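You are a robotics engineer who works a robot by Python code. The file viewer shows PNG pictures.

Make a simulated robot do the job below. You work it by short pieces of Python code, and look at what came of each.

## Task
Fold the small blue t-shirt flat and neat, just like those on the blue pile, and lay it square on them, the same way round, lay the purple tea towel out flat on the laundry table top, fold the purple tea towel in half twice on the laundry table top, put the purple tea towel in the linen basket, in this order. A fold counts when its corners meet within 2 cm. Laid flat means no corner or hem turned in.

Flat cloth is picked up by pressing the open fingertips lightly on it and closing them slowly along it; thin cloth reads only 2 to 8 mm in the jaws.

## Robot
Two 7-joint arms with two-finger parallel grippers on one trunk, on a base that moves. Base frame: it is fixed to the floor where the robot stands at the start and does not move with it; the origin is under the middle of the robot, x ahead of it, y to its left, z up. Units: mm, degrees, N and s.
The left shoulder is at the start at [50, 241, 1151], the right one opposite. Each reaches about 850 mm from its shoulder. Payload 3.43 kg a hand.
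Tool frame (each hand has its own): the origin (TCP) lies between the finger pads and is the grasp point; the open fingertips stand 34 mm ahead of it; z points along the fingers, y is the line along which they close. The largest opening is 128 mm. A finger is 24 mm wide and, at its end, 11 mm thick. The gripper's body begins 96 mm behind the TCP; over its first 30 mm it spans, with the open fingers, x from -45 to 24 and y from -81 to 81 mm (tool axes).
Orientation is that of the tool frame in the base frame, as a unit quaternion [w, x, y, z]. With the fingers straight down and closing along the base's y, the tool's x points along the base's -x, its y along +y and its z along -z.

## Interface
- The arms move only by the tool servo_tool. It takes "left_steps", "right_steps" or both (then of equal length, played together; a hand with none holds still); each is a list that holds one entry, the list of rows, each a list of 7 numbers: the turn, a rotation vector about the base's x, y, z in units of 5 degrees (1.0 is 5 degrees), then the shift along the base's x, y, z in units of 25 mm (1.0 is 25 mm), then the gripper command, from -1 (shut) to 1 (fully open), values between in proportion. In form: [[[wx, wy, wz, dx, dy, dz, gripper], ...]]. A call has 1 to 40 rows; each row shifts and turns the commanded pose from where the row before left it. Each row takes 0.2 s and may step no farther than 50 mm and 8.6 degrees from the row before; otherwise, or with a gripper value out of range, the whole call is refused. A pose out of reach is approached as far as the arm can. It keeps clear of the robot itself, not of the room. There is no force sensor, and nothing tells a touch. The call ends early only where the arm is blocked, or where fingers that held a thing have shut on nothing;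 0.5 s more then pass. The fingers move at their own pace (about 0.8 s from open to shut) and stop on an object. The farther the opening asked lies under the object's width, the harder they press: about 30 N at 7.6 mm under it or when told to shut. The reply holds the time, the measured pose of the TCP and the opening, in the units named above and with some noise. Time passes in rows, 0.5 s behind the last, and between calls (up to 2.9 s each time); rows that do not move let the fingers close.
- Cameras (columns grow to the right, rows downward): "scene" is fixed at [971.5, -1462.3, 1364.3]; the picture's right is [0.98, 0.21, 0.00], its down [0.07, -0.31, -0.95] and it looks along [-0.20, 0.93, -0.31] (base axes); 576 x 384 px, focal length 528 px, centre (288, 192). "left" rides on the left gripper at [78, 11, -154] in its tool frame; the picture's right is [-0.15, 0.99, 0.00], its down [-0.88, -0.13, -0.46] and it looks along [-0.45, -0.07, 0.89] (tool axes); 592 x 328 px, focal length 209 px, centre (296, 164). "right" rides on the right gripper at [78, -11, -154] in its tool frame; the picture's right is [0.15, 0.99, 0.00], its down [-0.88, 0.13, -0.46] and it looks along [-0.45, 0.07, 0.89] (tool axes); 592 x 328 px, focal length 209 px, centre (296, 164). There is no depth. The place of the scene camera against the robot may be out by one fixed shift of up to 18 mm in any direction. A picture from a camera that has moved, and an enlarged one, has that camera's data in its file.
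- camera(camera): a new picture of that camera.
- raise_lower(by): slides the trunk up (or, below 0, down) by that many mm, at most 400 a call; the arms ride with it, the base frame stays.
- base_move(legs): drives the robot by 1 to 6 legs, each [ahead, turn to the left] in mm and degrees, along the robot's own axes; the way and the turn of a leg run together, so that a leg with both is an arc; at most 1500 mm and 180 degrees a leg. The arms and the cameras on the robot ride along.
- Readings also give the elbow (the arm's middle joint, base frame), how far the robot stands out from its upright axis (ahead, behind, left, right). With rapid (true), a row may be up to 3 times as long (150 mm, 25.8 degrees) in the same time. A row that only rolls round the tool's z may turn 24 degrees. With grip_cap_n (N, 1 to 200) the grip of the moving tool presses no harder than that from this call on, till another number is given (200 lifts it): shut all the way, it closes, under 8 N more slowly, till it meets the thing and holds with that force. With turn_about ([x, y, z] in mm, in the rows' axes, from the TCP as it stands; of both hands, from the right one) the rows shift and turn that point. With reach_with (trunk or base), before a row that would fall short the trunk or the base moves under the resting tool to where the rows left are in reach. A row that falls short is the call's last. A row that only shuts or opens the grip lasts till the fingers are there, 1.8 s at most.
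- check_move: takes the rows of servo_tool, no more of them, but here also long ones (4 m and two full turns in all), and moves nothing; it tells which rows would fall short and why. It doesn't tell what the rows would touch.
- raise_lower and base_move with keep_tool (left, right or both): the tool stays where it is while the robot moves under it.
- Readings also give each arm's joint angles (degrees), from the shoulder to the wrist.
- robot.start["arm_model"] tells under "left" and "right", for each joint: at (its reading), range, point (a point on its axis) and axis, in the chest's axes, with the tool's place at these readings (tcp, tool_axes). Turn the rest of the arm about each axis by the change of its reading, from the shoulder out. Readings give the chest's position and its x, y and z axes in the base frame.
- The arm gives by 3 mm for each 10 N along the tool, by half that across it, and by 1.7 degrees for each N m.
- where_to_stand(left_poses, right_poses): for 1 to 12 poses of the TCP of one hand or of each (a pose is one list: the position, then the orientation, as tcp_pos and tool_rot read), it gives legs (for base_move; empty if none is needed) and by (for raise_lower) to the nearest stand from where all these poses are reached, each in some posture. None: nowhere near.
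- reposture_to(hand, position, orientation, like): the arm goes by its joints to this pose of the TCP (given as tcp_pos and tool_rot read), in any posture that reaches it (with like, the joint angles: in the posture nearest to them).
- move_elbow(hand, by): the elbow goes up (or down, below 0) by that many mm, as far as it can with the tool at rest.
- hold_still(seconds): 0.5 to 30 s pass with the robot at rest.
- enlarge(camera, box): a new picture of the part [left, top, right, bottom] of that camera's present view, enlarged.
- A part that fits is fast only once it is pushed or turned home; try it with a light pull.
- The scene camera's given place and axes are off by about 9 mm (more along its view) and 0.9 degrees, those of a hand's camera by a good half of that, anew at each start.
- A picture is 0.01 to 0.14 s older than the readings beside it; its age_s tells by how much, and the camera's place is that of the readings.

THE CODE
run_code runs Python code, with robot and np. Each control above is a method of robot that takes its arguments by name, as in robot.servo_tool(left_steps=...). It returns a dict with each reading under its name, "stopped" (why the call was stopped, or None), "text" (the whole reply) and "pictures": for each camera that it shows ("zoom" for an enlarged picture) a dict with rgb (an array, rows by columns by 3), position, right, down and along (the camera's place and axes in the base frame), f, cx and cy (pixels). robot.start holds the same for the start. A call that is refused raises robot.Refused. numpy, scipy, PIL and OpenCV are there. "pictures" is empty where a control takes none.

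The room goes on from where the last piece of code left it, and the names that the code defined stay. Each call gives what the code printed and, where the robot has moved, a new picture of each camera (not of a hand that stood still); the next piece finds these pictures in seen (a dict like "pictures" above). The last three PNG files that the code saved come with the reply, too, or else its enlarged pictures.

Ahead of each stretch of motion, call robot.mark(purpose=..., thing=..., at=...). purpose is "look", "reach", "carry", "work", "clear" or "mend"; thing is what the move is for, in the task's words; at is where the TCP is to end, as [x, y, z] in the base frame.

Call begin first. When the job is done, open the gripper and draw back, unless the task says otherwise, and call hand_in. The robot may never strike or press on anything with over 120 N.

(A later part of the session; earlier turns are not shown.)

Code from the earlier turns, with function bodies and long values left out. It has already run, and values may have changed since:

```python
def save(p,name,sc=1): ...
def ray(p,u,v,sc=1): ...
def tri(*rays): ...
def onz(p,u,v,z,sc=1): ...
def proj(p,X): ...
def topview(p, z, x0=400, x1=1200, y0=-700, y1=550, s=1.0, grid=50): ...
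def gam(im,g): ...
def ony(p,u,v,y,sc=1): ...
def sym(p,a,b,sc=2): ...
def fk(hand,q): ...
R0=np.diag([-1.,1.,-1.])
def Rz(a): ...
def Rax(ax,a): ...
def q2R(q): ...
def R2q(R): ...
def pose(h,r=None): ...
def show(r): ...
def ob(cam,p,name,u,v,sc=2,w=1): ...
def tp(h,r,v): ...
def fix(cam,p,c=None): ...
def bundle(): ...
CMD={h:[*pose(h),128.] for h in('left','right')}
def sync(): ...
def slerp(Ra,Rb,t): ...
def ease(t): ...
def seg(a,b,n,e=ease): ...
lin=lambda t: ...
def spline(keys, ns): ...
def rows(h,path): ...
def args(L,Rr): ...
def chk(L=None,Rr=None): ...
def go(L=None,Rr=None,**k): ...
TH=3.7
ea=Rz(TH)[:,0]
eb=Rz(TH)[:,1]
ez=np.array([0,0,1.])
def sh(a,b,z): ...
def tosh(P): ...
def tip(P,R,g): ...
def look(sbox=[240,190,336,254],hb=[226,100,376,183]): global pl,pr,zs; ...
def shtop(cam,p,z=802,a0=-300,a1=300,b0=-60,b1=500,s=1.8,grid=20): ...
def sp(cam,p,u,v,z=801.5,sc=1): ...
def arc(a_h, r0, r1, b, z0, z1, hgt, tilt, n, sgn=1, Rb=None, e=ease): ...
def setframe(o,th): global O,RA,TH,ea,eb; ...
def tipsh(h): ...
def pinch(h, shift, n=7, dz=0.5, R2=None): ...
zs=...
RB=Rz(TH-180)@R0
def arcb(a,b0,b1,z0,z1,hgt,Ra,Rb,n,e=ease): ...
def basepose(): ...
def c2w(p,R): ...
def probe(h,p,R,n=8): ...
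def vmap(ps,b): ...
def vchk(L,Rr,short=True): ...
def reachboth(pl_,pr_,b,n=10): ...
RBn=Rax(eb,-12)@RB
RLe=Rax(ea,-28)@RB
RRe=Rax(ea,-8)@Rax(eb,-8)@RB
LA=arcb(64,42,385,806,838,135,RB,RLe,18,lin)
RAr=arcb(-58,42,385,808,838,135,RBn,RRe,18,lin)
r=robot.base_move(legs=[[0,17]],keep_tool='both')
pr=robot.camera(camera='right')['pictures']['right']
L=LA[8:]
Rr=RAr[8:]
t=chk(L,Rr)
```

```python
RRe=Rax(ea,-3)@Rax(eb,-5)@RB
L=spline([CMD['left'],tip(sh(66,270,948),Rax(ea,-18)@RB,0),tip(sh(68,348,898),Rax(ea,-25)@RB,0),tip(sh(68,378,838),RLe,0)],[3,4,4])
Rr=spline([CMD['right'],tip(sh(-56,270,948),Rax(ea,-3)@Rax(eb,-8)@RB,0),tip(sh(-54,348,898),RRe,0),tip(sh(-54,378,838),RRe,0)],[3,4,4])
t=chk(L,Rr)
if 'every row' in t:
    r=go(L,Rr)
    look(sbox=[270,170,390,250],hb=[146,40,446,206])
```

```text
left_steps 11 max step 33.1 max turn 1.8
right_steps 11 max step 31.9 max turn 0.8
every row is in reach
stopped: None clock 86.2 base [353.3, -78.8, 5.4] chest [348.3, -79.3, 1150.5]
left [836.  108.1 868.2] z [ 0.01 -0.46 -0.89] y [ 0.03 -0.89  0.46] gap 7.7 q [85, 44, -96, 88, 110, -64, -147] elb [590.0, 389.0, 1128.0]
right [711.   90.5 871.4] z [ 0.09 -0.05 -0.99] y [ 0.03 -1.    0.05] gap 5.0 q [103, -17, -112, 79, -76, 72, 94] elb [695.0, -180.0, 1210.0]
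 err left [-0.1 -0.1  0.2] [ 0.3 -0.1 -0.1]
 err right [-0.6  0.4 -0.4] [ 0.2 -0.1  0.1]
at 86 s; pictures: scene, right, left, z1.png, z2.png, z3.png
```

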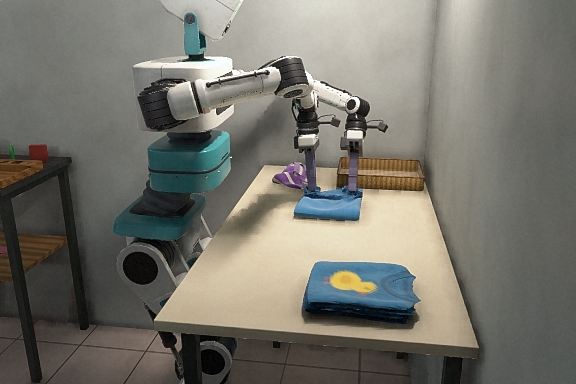

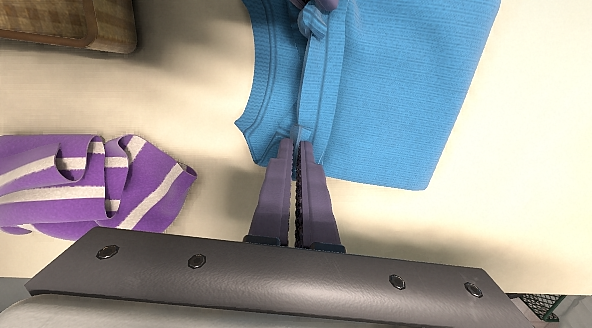

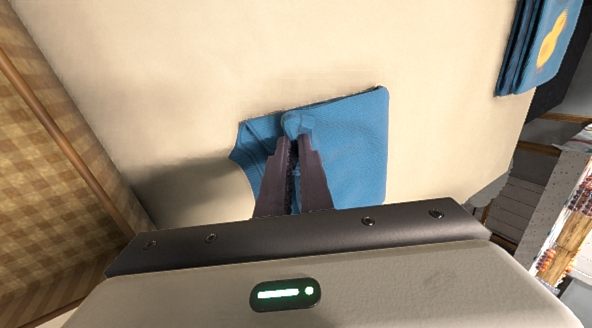

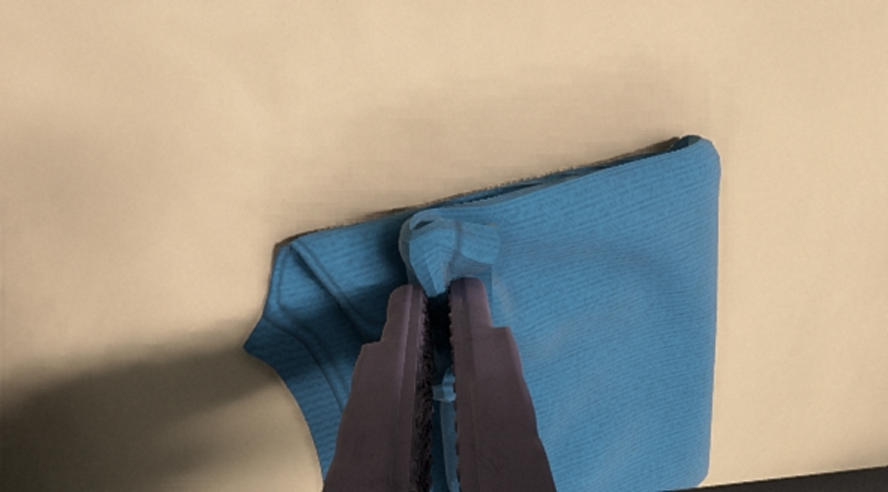

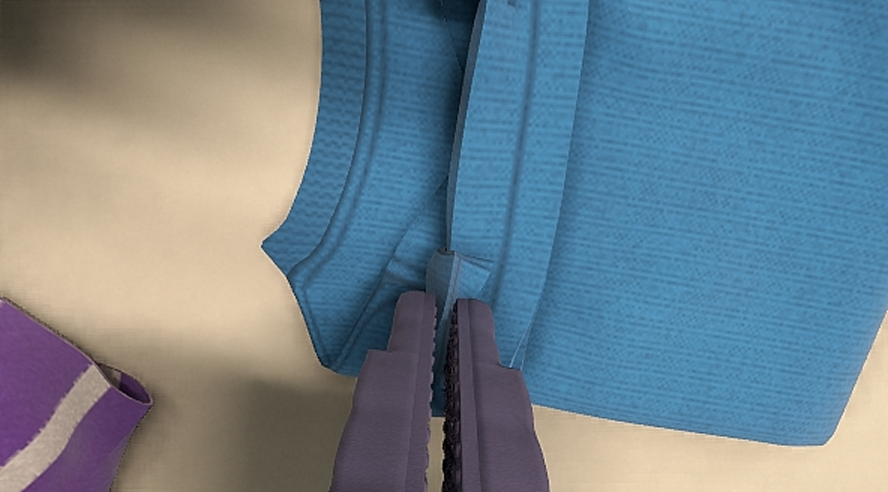

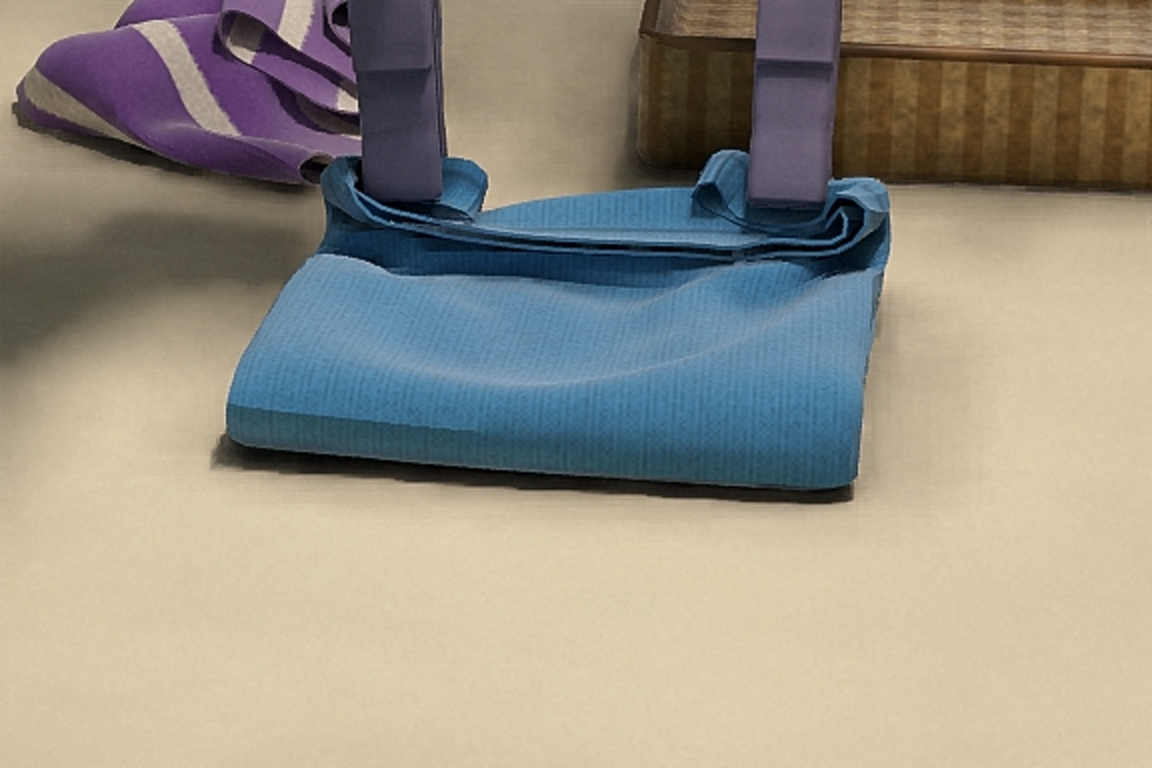

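```python
pl=robot.camera(camera='left')['pictures']['left'];pr=robot.camera(camera='right')['pictures']['right']
a=shtop('left',pl,808,a0=-120,a1=130,b0=180,b1=480,s=2.3);b=shtop('right',pr,808,a0=-120,a1=130,b0=180,b1=480,s=2.3)
save(np.hstack([a,b]),'z1.png')
print(sp('right',pr,234,122,801),sp('left',pl,228,158,801))
print(sp('right',pr,427,188,815),sp('left',pl,388,92,815),sp('scene',zs,228,420,812,2),sp('scene',zs,858,455,812,2))
```

```text
[-45.5 442.8 801. ] [ 61.4 439.  801. ]
[-89.8 214.6 815. ] [ 87.7 219.2 815. ] [-88.  225.4 812. ] [ 98.9 229.7 812. ]
at 86 s; pictures: z1.png
```

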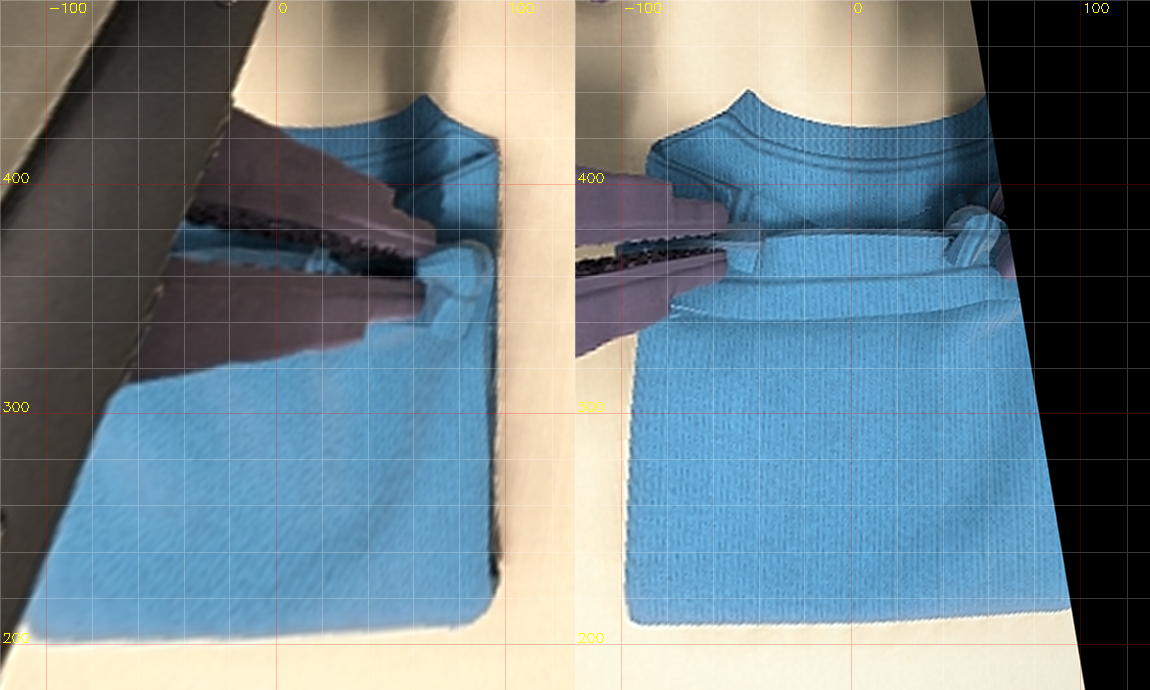

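```python
robot.mark(purpose='clear',thing='small blue t-shirt',at=sh(68,408,875).round().tolist())
L=seg(CMD['left'],tip(sh(68,408,838),Rax(ea,-8)@RB,62),5,lin);Rr=seg(CMD['right'],tip(sh(-54,408,841),Rax(ea,3)@Rax(eb,-5)@RB,62),5,lin)
t=chk(L,Rr)
if 'every row' in t:
    r=go(L,Rr)
    look(sbox=[270,170,390,250],hb=[146,40,446,206])
```

```text
left_steps 5 max step 3.8 max turn 4.0
right_steps 5 max step 5.3 max turn 1.2
every row is in reach
stopped: None clock 87.6 base [353.2, -78.8, 5.4] chest [348.3, -79.2, 1150.4]
left [835.6 127.1 871.6] z [ 0.   -0.14 -0.99] y [ 0.03 -0.99  0.14] gap 61.7 q [93, 37, -102, 89, 98, -74, -133] elb [617.0, 360.0, 1158.0]
right [710.6 117.1 874.3] z [ 0.09  0.05 -0.99] y [ 0.03 -1.   -0.05] gap 61.7 q [102, -17, -110, 78, -78, 68, 95] elb [695.0, -180.0, 1206.0]
 err left [ 0.1  0.1 -0.1] [-0.   0.2 -0.1]
 err right [-0.2  0.5 -0.5] [-0.1  0.   0.2]
at 88 s; pictures: scene, right, left, z1.png, z2.png, z3.png
```

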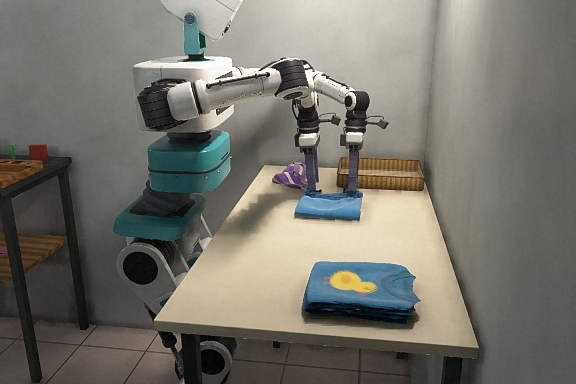

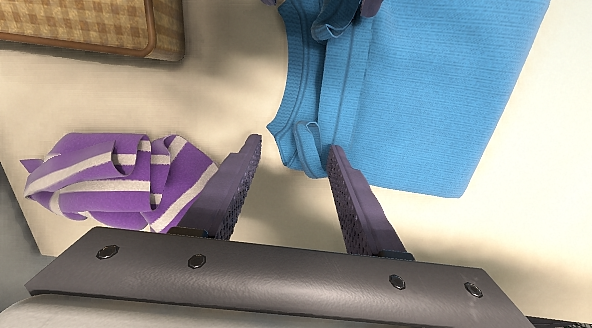

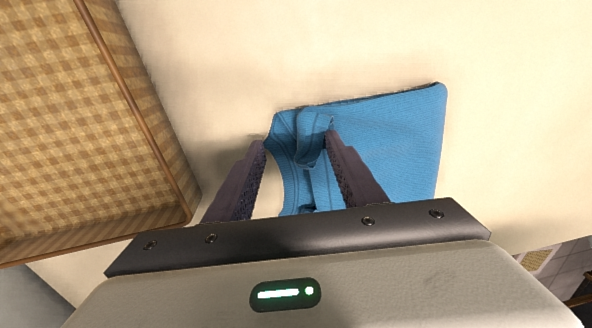

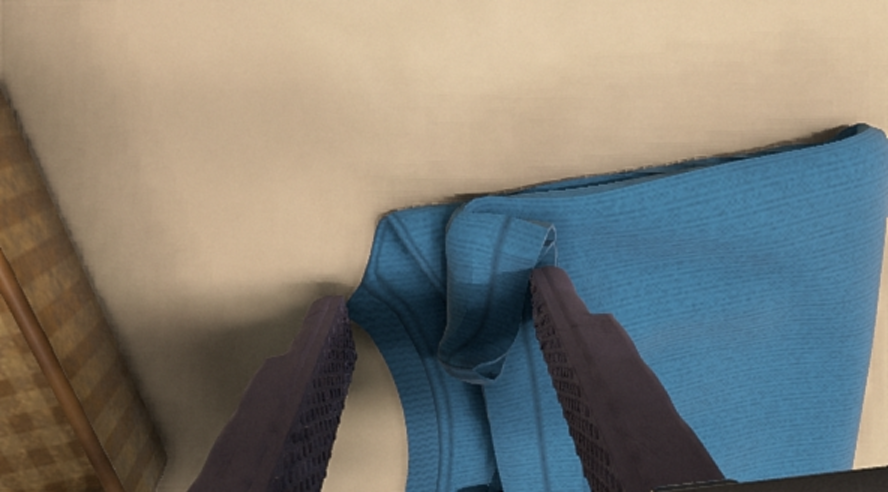

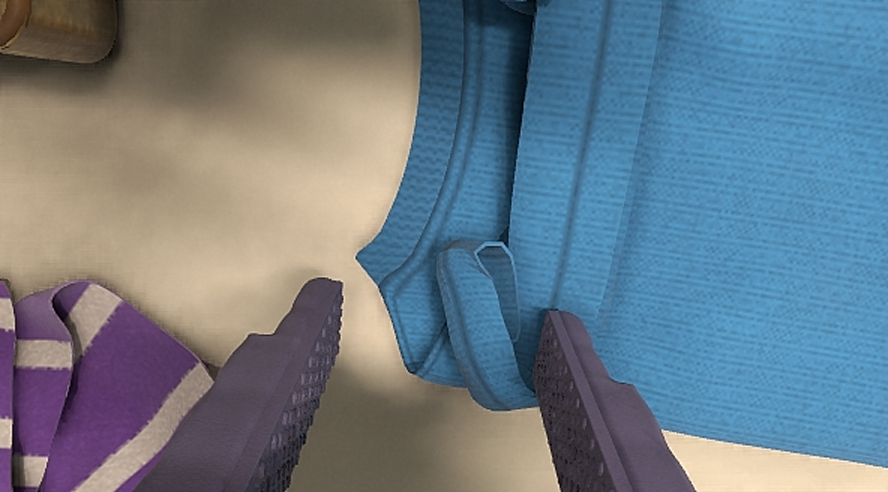

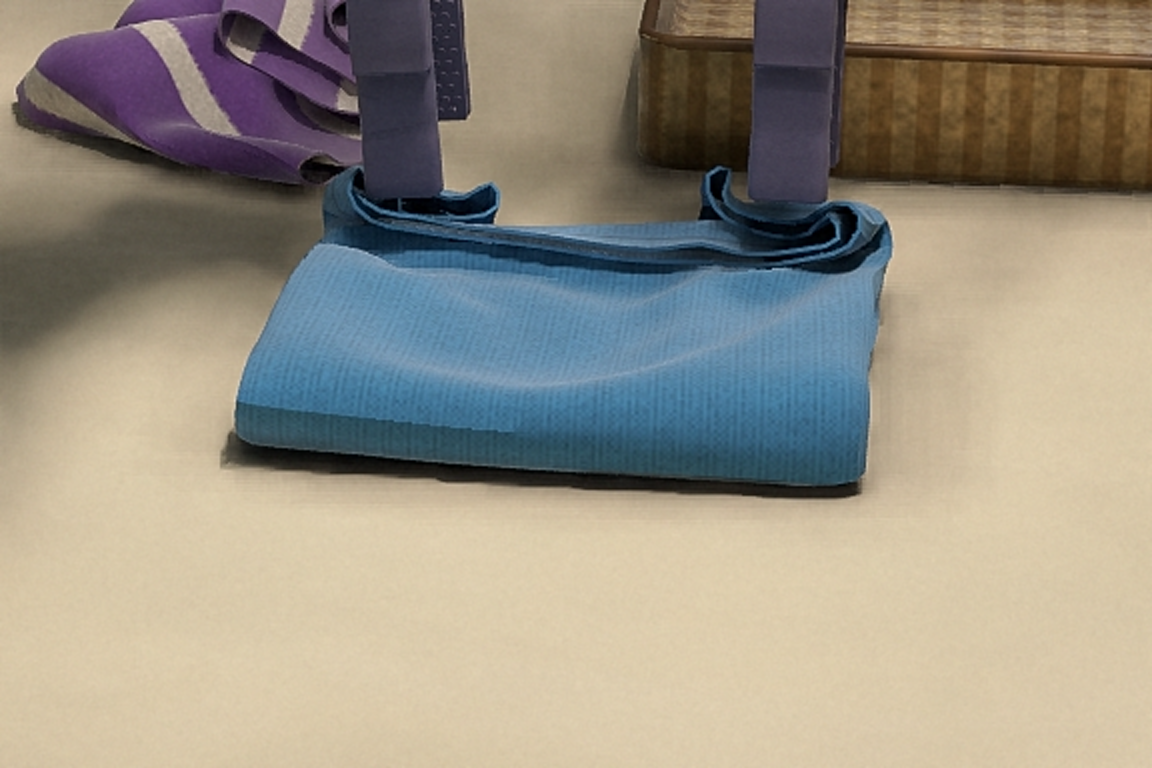

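```python
L=seg(CMD['left'],tip(sh(70,395,885),RB,50),4);Rr=seg(CMD['right'],tip(sh(-54,395,885),Rax(ea,3)@Rax(eb,-8)@RB,50),4)
t=chk(L,Rr)
if 'every row' in t:
    r=go(L,Rr)
    look(sbox=[285,175,375,235],hb=[196,50,436,183])
```

```text
left_steps 4 max step 15.0 max turn 2.4
right_steps 4 max step 13.6 max turn 0.9
every row is in reach
stopped: None clock 88.9 base [353.2, -78.8, 5.4] chest [348.4, -79.1, 1150.3]
left [837.8 110.1 919.3] z [ 0.  0. -1.] y [ 0.03 -1.   -0.  ] gap 49.9 q [100, 30, -103, 88, 99, -82, -127] elb [636.0, 328.9, 1193.0]
right [709.2 103.3 918.9] z [ 0.13  0.06 -0.99] y [ 0.03 -1.   -0.06] gap 49.9 q [109, -13, -107, 85, -78, 69, 98] elb [695.0, -198.0, 1240.0]
 err left [-0.3  0.8  0.3] [ 0.1 -0.1 -0.1]
 err right [-0.2 -0.2  0.3] [ 0.2  0.3 -0.1]
at 89 s; pictures: scene, right, left, z1.png, z2.png, z3.png
```

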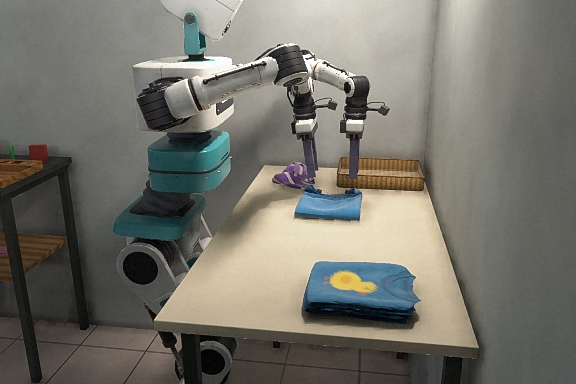

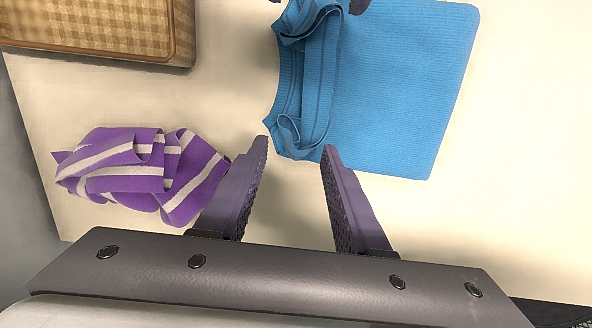

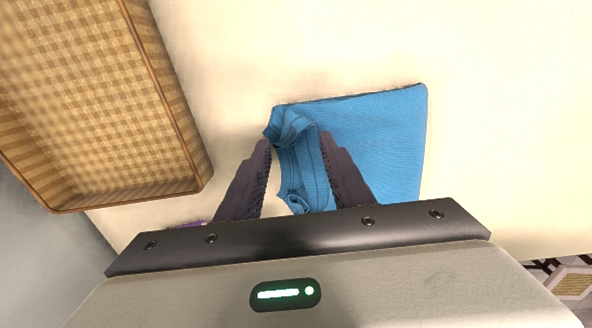

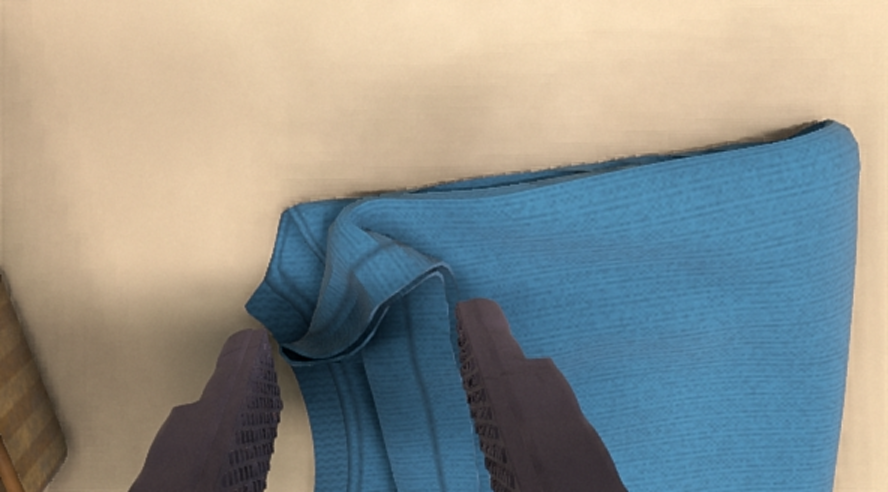

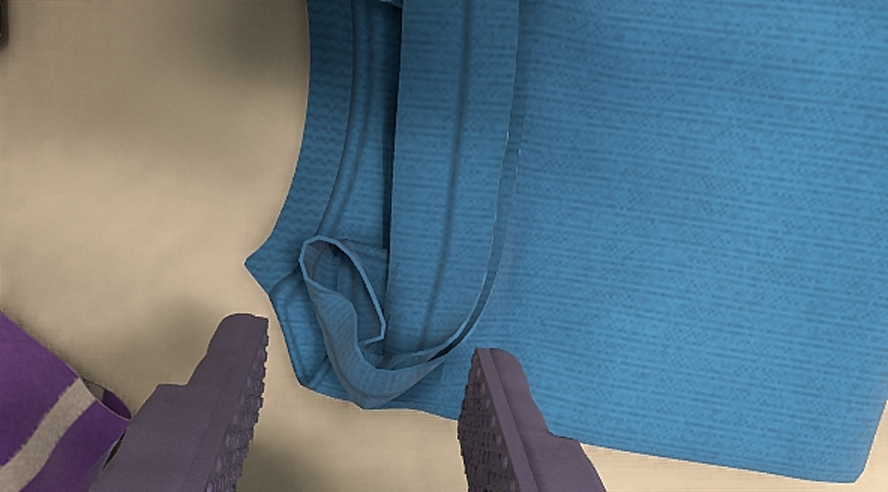

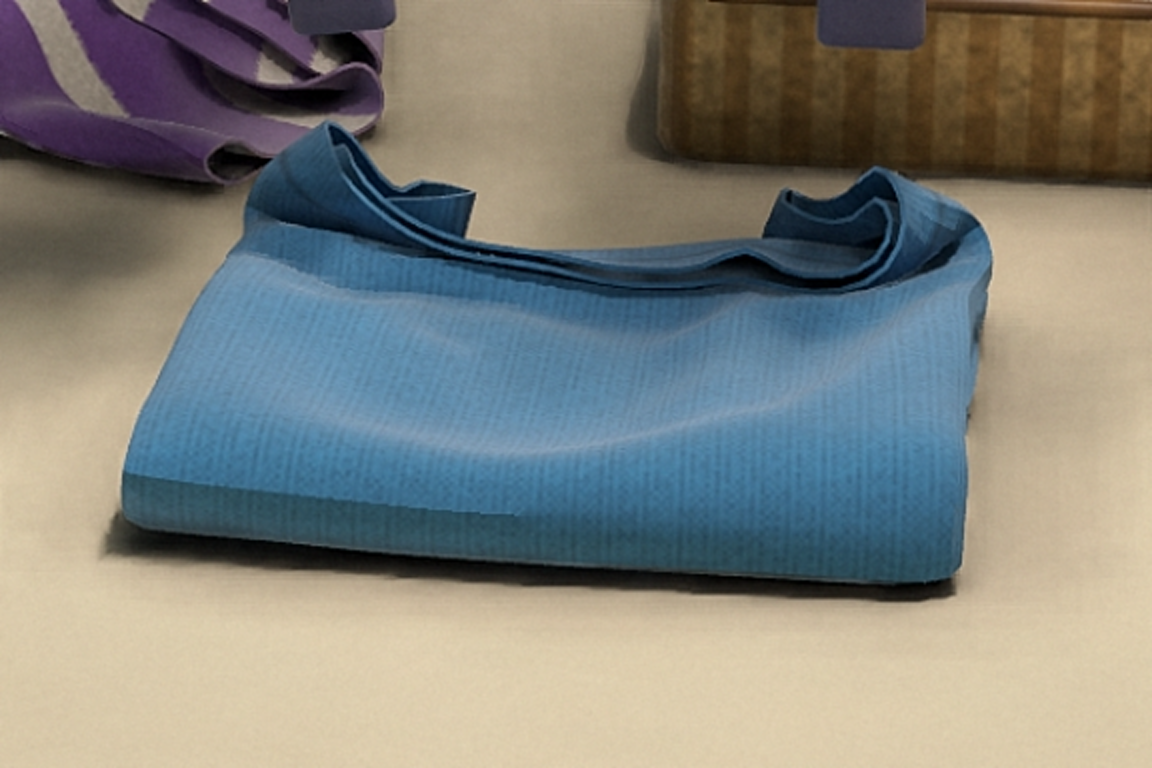

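```python
def tri2(*obs):
    x,e=tri(*[ray(fix(c,p),u,v,sc) for c,p,u,v,sc in obs]);return x,tosh(x),e
print(tri2(('scene',zs,330,123,2),('right',pr,445,358,1.5)))
print(tri2(('scene',zs,878,168,2),('left',pl,440,265,1.5)))
print(tri2(('scene',zs,475,192,2),('right',pr,318,238,1.5)))
print(tri2(('scene',zs,785,190,2),('left',pl,283,350,1.5)))
print(tri2(('scene',zs,125,480,2),('right',pr,862,478,1.5)))
PL=robot.camera(camera='left')['pictures']['left'];PR=robot.camera(camera='right')['pictures']['right']
a=shtop('left',PL,822,a0=-120,a1=130,b0=180,b1=480,s=2.3);b=shtop('right',PR,822,a0=-120,a1=130,b0=180,b1=480,s=2.3)
save(np.hstack([a,b]),'z1.png')
```

```text
(array([710.5,  83.1, 854.8]), array([-58.3, 372.8, 854.8]), [1.5, 1.5])
(array([845.3,  84.7, 850.9]), array([ 76.5, 370.2, 850.9]), [4.2, 4.2])
(array([737. , 127.8, 825.2]), array([-30.4, 416.6, 825.2]), [1.3, 1.3])
(array([815.9, 140.2, 826.1]), array([ 48.8, 426.6, 826.1]), [2.0, 2.0])
(array([688.9, -71.5, 818.7]), array([-84.8, 219. , 818.7]), [0.9, 0.9])
at 89 s; pictures: z1.png
```

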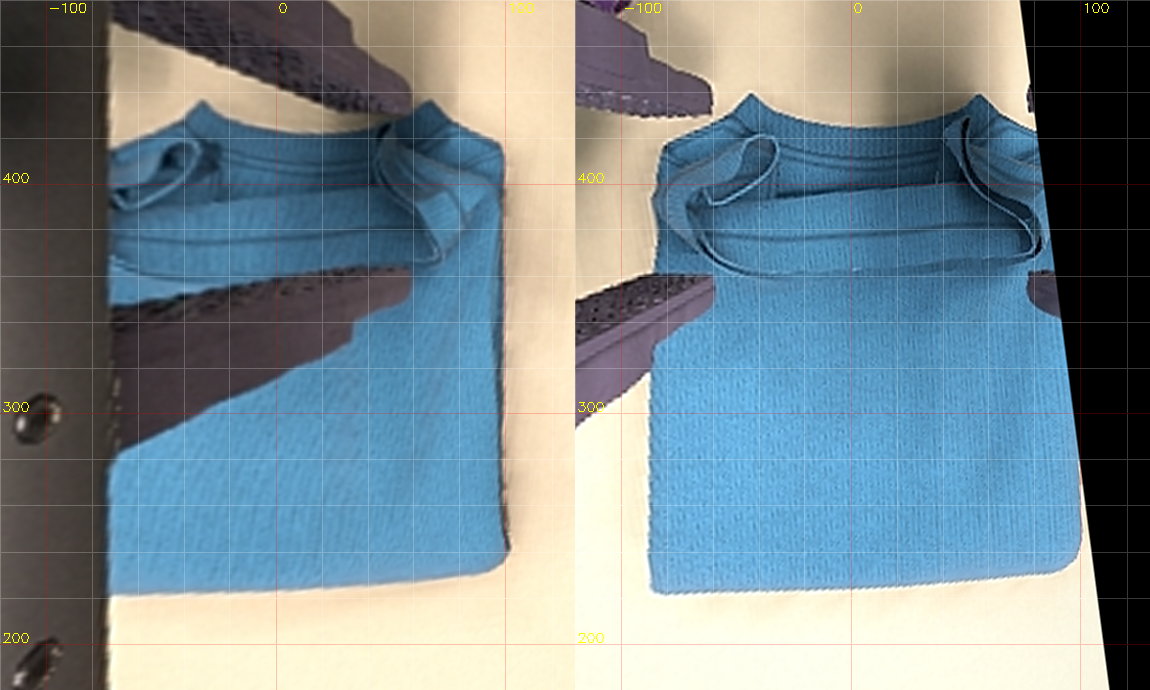

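```python
robot.mark(purpose='work',thing='small blue t-shirt (stroke the hem flat)',at=sh(74,430,868).round().tolist())
Rt=lambda t:Rax(ea,t)@Rax(eb,-6)@RB
L=spline([CMD['left'],tip(sh(74,340,868),RB,14),tip(sh(74,338,836),RB,4),tip(sh(74,385,838),RB,4),tip(sh(74,428,832),RB,4),tip(sh(74,436,862),RB,4)],[4,2,3,3,2])
Rr=spline([CMD['right'],tip(sh(-60,340,868),Rt(3),14),tip(sh(-60,338,837),Rt(3),4),tip(sh(-62,380,839),Rt(5),4),tip(sh(-64,420,833),Rt(8),4),tip(sh(-64,428,862),Rt(9),4)],[4,2,3,3,2])
t=chk(L,Rr)
if 'every row' in t:
    r=go(L,Rr)
    look(sbox=[285,175,375,235],hb=[216,50,456,183])
```

```text
left_steps 14 max step 20.9 max turn 0.0
right_steps 14 max step 20.9 max turn 1.0
every row is in reach
stopped: None clock 92.4 base [353.3, -78.8, 5.4] chest [348.4, -79.1, 1150.3]
left [840.6 151.3 896.1] z [-0. -0. -1.] y [ 0.03 -1.    0.  ] gap 3.1 q [98, 35, -104, 88, 97, -80, -132] elb [622.0, 352.0, 1180.0]
right [699.1 132.6 895.1] z [ 0.1   0.16 -0.98] y [ 0.04 -0.99 -0.16] gap 4.0 q [104, -14, -107, 83, -81, 64, 100] elb [699.0, -191.0, 1215.0]
 err left [-0.2  0.9  0.1] [-0.1  0.1 -0.1]
 err right [-0.6 -0.1 -0.3] [-0.  -0.   0.3]
at 92 s; pictures: scene, right, left, z1.png, z2.png, z3.png
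```

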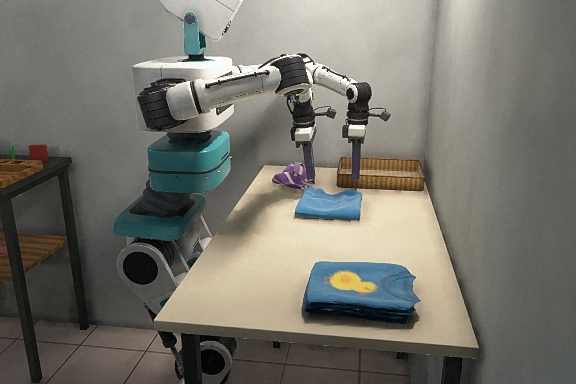

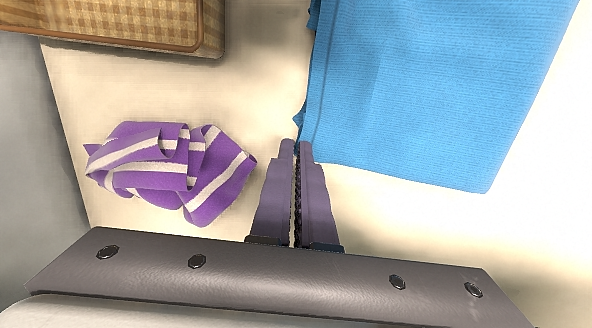

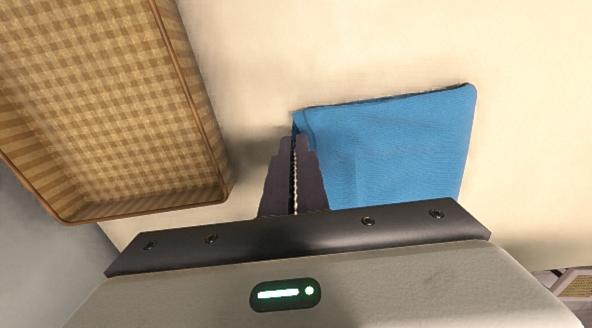

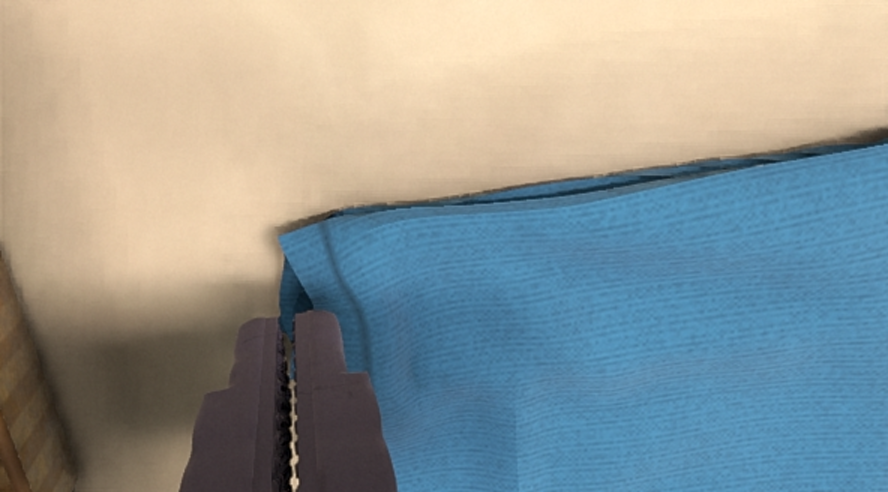

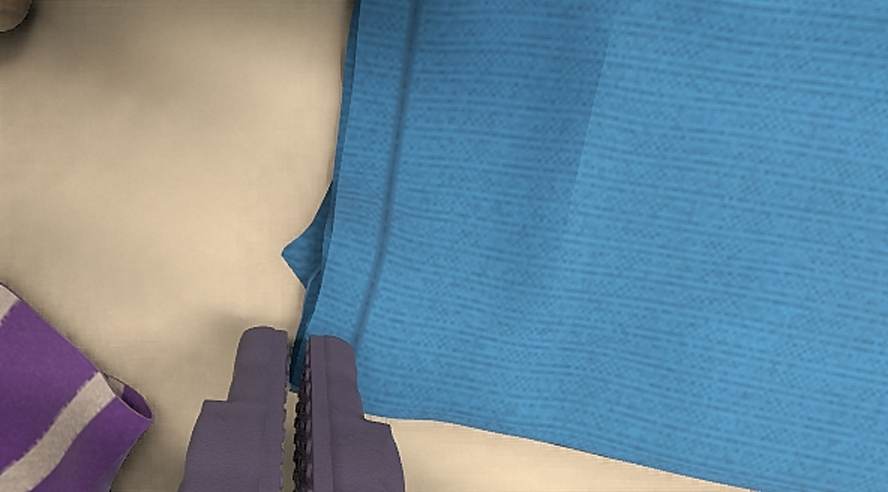

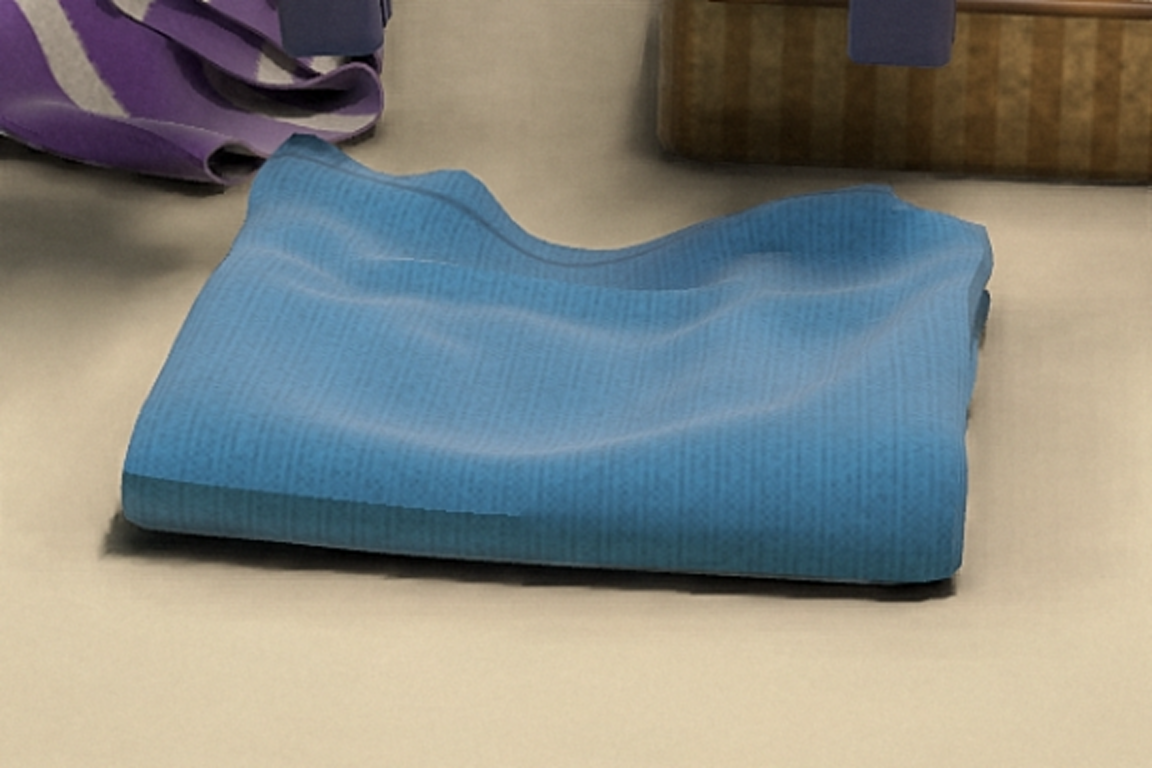

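```python
PF=np.array([808.,-492,0]);PTH=4.5;eu=Rz(PTH)[:,0];ev=Rz(PTH)[:,1]
def pw(u,v,z): return PF+u*eu+v*ev+z*ez
def topile(P): d=np.array(P)-PF;return np.array([d@eu,d@ev,d[2]]).round(1)
RP=Rz(PTH-90)@R0
def Rpl(tilt,splay): return Rax(ev,-tilt)@Rax(eu,splay)@RP   # splay>0: wrist to -v
def pick(a,t,g,splay,b_in=266,z_in=809):
    R=Rax(ea,t)@Rax(eb,-splay)@RB
    yd=Rax(ea,t)@eb
    return tip(sh(a,b_in,z_in)-yd*max(g,10)/2,R,g)
print(pick(66,12,48,0)[1][:,2],Rpl(50,10)[:,2])
for b in [(335,-200,10),(335,-200,0),(335,-200,-8),(335,-240,5),(335,-160,0)]:
    for t,g in((12,48),(30,0)):
        print('pick',b,t,reachboth(pick(66,t,g,0),pick(-52,t,g,12),b,12)[:200])
for b in [(325,-160,-25),(325,-200,-15),(325,-200,-22),(325,-200,-28),(325,-240,-15),(325,-240,-22)]:
    for u,z,t in((235,1035,55),(35,850,45)):
        print('place',b,u,reachboth(tip(pw(u,59,z),Rpl(t,-8),0),tip(pw(u,-59,z),Rpl(t,4),0),b,16)[:200])
```

```text
[-0.00653066  0.2078091  -0.9781476 ] [ 0.73845664  0.23230293 -0.63302222]
pick (335, -200, 10) 12 every row is in reach
pick (335, -200, 10) 30 every row is in reach
pick (335, -200, 0) 12 every row is in reach
pick (335, -200, 0) 30 every row is in reach
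pick (335, -200, -8) 12 every row is in reach
pick (335, -200, -8) 30 every row is in reach
pick (335, -240, 5) 12 every row is in reach
pick (335, -240, 5) 30 every row is in reach
pick (335, -160, 0) 12 every row is in reach
pick (335, -160, 0) 30 every row is in reach
place (325, -160, -25) 235 right hand : row 3, 4, 5, 6, 7, 8, 9, 10 (row 3: the arm would meet the other arm; short by 8.0 mm and 2.0 degrees; another posture of the arm reaches the last pose)
place (325, -160, -25) 35 left hand : row 4, 5, 6, 7, 8 (row 4: the arm would meet the other arm; short by 13.0 mm and 7.0 degrees; the last pose is in reach with the trunk moved by -250.0 mm) | right hand : row 4, 5, 7 (row 4
place (325, -200, -15) 235 left hand : row 4, 5 (row 4: the arm would meet the other arm; short by 11.0 mm and 4.0 degrees; another posture of the arm reaches the last pose) | right hand : row 4, 5 (row 4: the arm would meet th
place (325, -200, -15) 35 left hand : row 4, 5, 6, 8, 11 (row 4: the arm would meet the other arm; short by 13.0 mm and 5.0 degrees; the last pose is in reach with the trunk moved by 50.0 mm) | right hand : row 4, 5, 8, 11 (ro
place (325, -200, -22) 235 left hand : row 14 (row 14: the arm would meet the other arm; short by 11.0 mm and 4.0 degrees; another posture of the arm reaches the last pose) | right hand : row 3, 4, 5, 6, 7, 8, 9, 10, 14 (row 3:
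place (325, -200, -22) 35 left hand : row 4, 6 (row 4: the arm would meet the other arm; short by 11.0 mm and 6.0 degrees; the last pose is in reach with the trunk moved by 50.0 mm)
place (325, -200, -28) 235 right hand : row 3, 4, 5, 6, 7, 8, 9, 10, 15, 16 (row 3: the arm would meet the other arm; short by 12.0 mm and 3.0 degrees; another posture of the arm reaches the last pose)
place (325, -200, -28) 35 left hand : row 3, 4, 5, 6, 7, 8 (row 3: the arm would meet the other arm; short by 4.0 mm and 3.0 degrees; the last pose is in reach with the trunk moved by -250.0 mm) | right hand : row 4, 5, 7 (row
place (325, -240, -15) 235 left hand : row 4, 5 (row 4: the arm would meet the other arm; short by 10.0 mm and 4.0 degrees; another posture of the arm reaches the last pose) | right hand : row 4, 5 (row 4: the arm would meet th
place (325, -240, -15) 35 left hand : row 4, 5, 6, 8, 9, 11, 13 (row 4: the arm would meet the other arm; short by 11.0 mm and 5.0 degrees; the last pose is in reach with the trunk moved by 50.0 mm) | right hand : row 4, 5, 8,
place (325, -240, -22) 235 right hand : row 3, 4, 5, 6, 7, 8, 9, 10, 14, 15, 16 (row 3: the arm would meet the other arm; short by 4.0 mm and 1.0 degrees; another posture of the arm reaches the last pose)
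place (325, -240, -22) 35 left hand : row 4, 5, 7 (row 4: the arm would meet the other arm; short by 9.0 mm and 7.0 degrees; the last pose is in reach with the trunk moved by -300.0 mm)
at 92 s; pictures: scene
```

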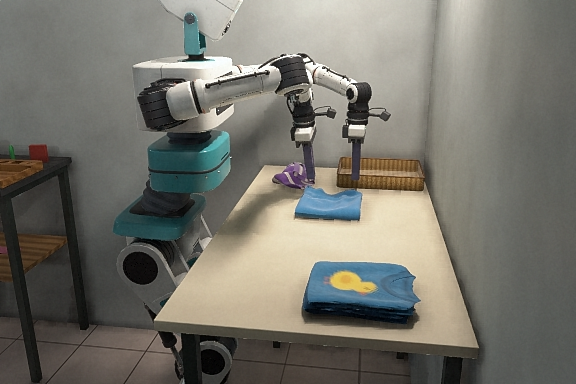

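```python
def pair(c,yaw,tilt,half=59,sl=0,sr=12,g=0):
    e1=Rz(yaw)[:,0];e2=Rz(yaw)[:,1];B=Rz(yaw-180)@R0
    return (tip(np.array(c)+half*e1,Rax(e1,tilt)@Rax(e2,-sl)@B,g),tip(np.array(c)-half*e1,Rax(e1,tilt)@Rax(e2,-sr)@B,g))
def pairpath(keys,ns,bases=None):
    # keys: [x,y,z,yaw,tilt,half,sl,sr,g] of the fingertips' middle
    from scipy.interpolate import PchipInterpolator as PI
    T=np.r_[0,np.cumsum(ns)];tt=np.arange(1,T[-1]+1);K=PI(T,np.array(keys,float))(tt)
    L=[];Rr=[]
    Bs=PI(T,np.array(bases,float))(tt) if bases is not None else None
    for i,k in enumerate(K):
        l,r_=pair(k[:3],*k[3:])
        if Bs is not None: l=vmap([l],Bs[i])[0];r_=vmap([r_],Bs[i])[0]
        L.append(l);Rr.append(r_)
    return L,Rr
b0=(348.4,-79.1,5.4)
for by,h1,h2 in ((-200,0,-22),(-200,0,-27),(-230,3,-18),(-230,3,-24)):
    b1=(335,by,h1);b2=(330,by,h2)
    keys=[[*sh(5,430,862),TH,0,68,0,10,4],[*sh(7,250,815),TH,20,59,0,12,20],[*sh(7,300,1010),TH,5,59,0,12,0],[880,-300,1040,50,-25,59,-4,9,0],[*pw(235,0,1035),94.5,-55,59,-8,5,0],[*pw(120,0,940),94.5,-52,59,-8,5,0],[*pw(35,0,850),94.5,-48,59,-9,4,0]]
    L,Rr=pairpath(keys,[5,5,9,9,5,5],[b0,b1,b1,b2,b2,b2,b2])
    print(by,h1,h2,vchk(L,Rr))
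```

```text
-200 0 -22 right hand : row 10, 11, 12, 13, 14 (row 10: the arm would meet the robot's body; short by 24.0 mm and 3.0 degrees; another posture of the arm reaches the last pose)
-200 0 -27 right hand : row 10, 11, 12, 13, 14, 15 (row 10: the arm would meet the robot's body; short by 24.0 mm and 3.0 degrees; another posture of the arm reaches the last pose)
-230 3 -18 right hand : row 9, 10, 11, 12, 13, 14, 15 (row 9: the arm would meet the robot's body; short by 25.0 mm and 2.0 degrees; another posture of the arm reaches the last pose)
-230 3 -24 right hand : row 9, 10, 11, 12, 13, 14, 15, 16 (row 9: the arm would meet the robot's body; short by 25.0 mm and 2.0 degrees; another posture of the arm reaches the last pose)
at 92 s; pictures: scene
```

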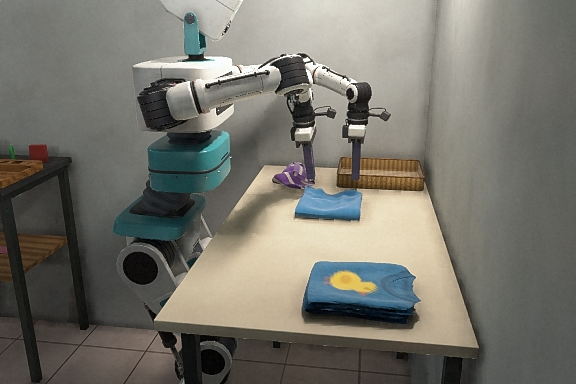

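```python
for h1 in (0,-5,-9):
    b1=(348,-79,h1)
    keys=[[*sh(5,430,862),TH,0,68,0,10,4],[*sh(7,243,806),TH,12,59,0,12,48],[*sh(7,262,807),TH,30,59,0,12,0],[*sh(15,260,930),TH,20,59,0,12,0],[*sh(25,240,1030),TH+30,0,59,-3,10,0],[880,-110,1060,90+h1,-50,59,-7,7,0]]
    L,Rr=pairpath(keys,[6,4,5,6,10],[b0,b1,b1,b1,b1,b1])
    print(h1,vchk(L,Rr))
```

```text
0 every row is in reach
-5 every row is in reach
-9 every row is in reach
at 92 s; pictures: scene
```

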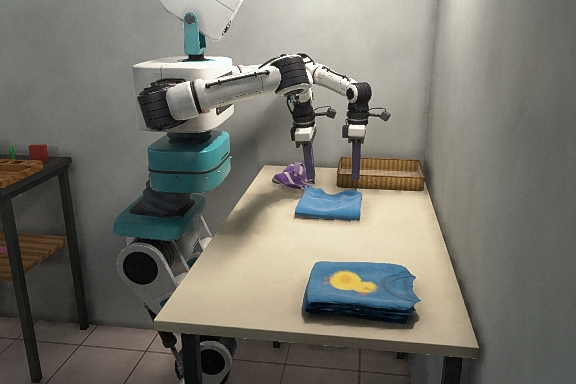

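```python
h1=5.4;b1=b0
keys=[[*sh(5,430,862),TH,0,68,0,10,4],[*sh(7,243,806),TH,12,59,0,12,48],[*sh(7,262,807),TH,28,59,0,12,0],[*sh(15,270,930),TH,14,59,0,12,0],[*sh(25,260,1030),TH+30,0,59,-3,10,0],[880,-30,1060,90+h1,-50,59,-7,7,0]]
L,Rr=pairpath(keys,[6,4,5,6,10]);t=vchk(L,Rr);print(t)
robot.mark(purpose='reach',thing='small blue t-shirt (its fold)',at=sh(66,236,840).round().tolist())
if 'every row' not in t:
    r=robot.base_move(legs=[[0,-6]]);show(r);sync()
L=spline([CMD['left'],pick(66,6,40,0,300,872),pick(66,12,48,0,266,850)],[5,3])
Rr=spline([CMD['right'],pick(-52,10,40,11,300,872),pick(-52,12,48,12,266,850)],[5,3])
t=chk(L,Rr)
if 'every row' in t:
    r=go(L,Rr)
    PL=robot.camera(camera='left')['pictures']['left'];PR=robot.camera(camera='right')['pictures']['right']
    a=shtop('left',PL,815,a0=-120,a1=130,b0=180,b1=480,s=2.3);b=shtop('right',PR,815,a0=-120,a1=130,b0=180,b1=480,s=2.3)
    save(np.hstack([a,b]),'z1.png')
    zs=robot.enlarge(camera='scene',box=[285,175,375,235])['pictures']['zoom'];save(zs,'z2.png',2)
```

```text
every row is in reach
left_steps 8 max step 41.5 max turn 2.0
right_steps 8 max step 38.5 max turn 1.0
every row is in reach
stopped: None clock 94.6 base [353.2, -78.8, 5.4] chest [348.3, -79.3, 1149.9]
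left [839.2 -50.1 878.4] z [-0.01  0.21 -0.98] y [ 0.03 -0.98 -0.21] gap 47.7 q [95, -5, -106, 64, 97, -88, -116] elb [685.0, 149.0, 1170.0]
right [713.3 -53.7 877. ] z [ 0.2   0.21 -0.96] y [ 0.04 -0.98 -0.2 ] gap 48.1 q [111, 17, -119, 123, -102, 53, 114] elb [712.0, -362.0, 1247.0]
 err left [0.1 0.2 0.1] [0.1 0.3 0.2]
 err right [-0.8  0.3 -0.5] [-0.2 -0.1  0.2]
at 95 s; pictures: scene, right, left, z1.png, z2.png
```

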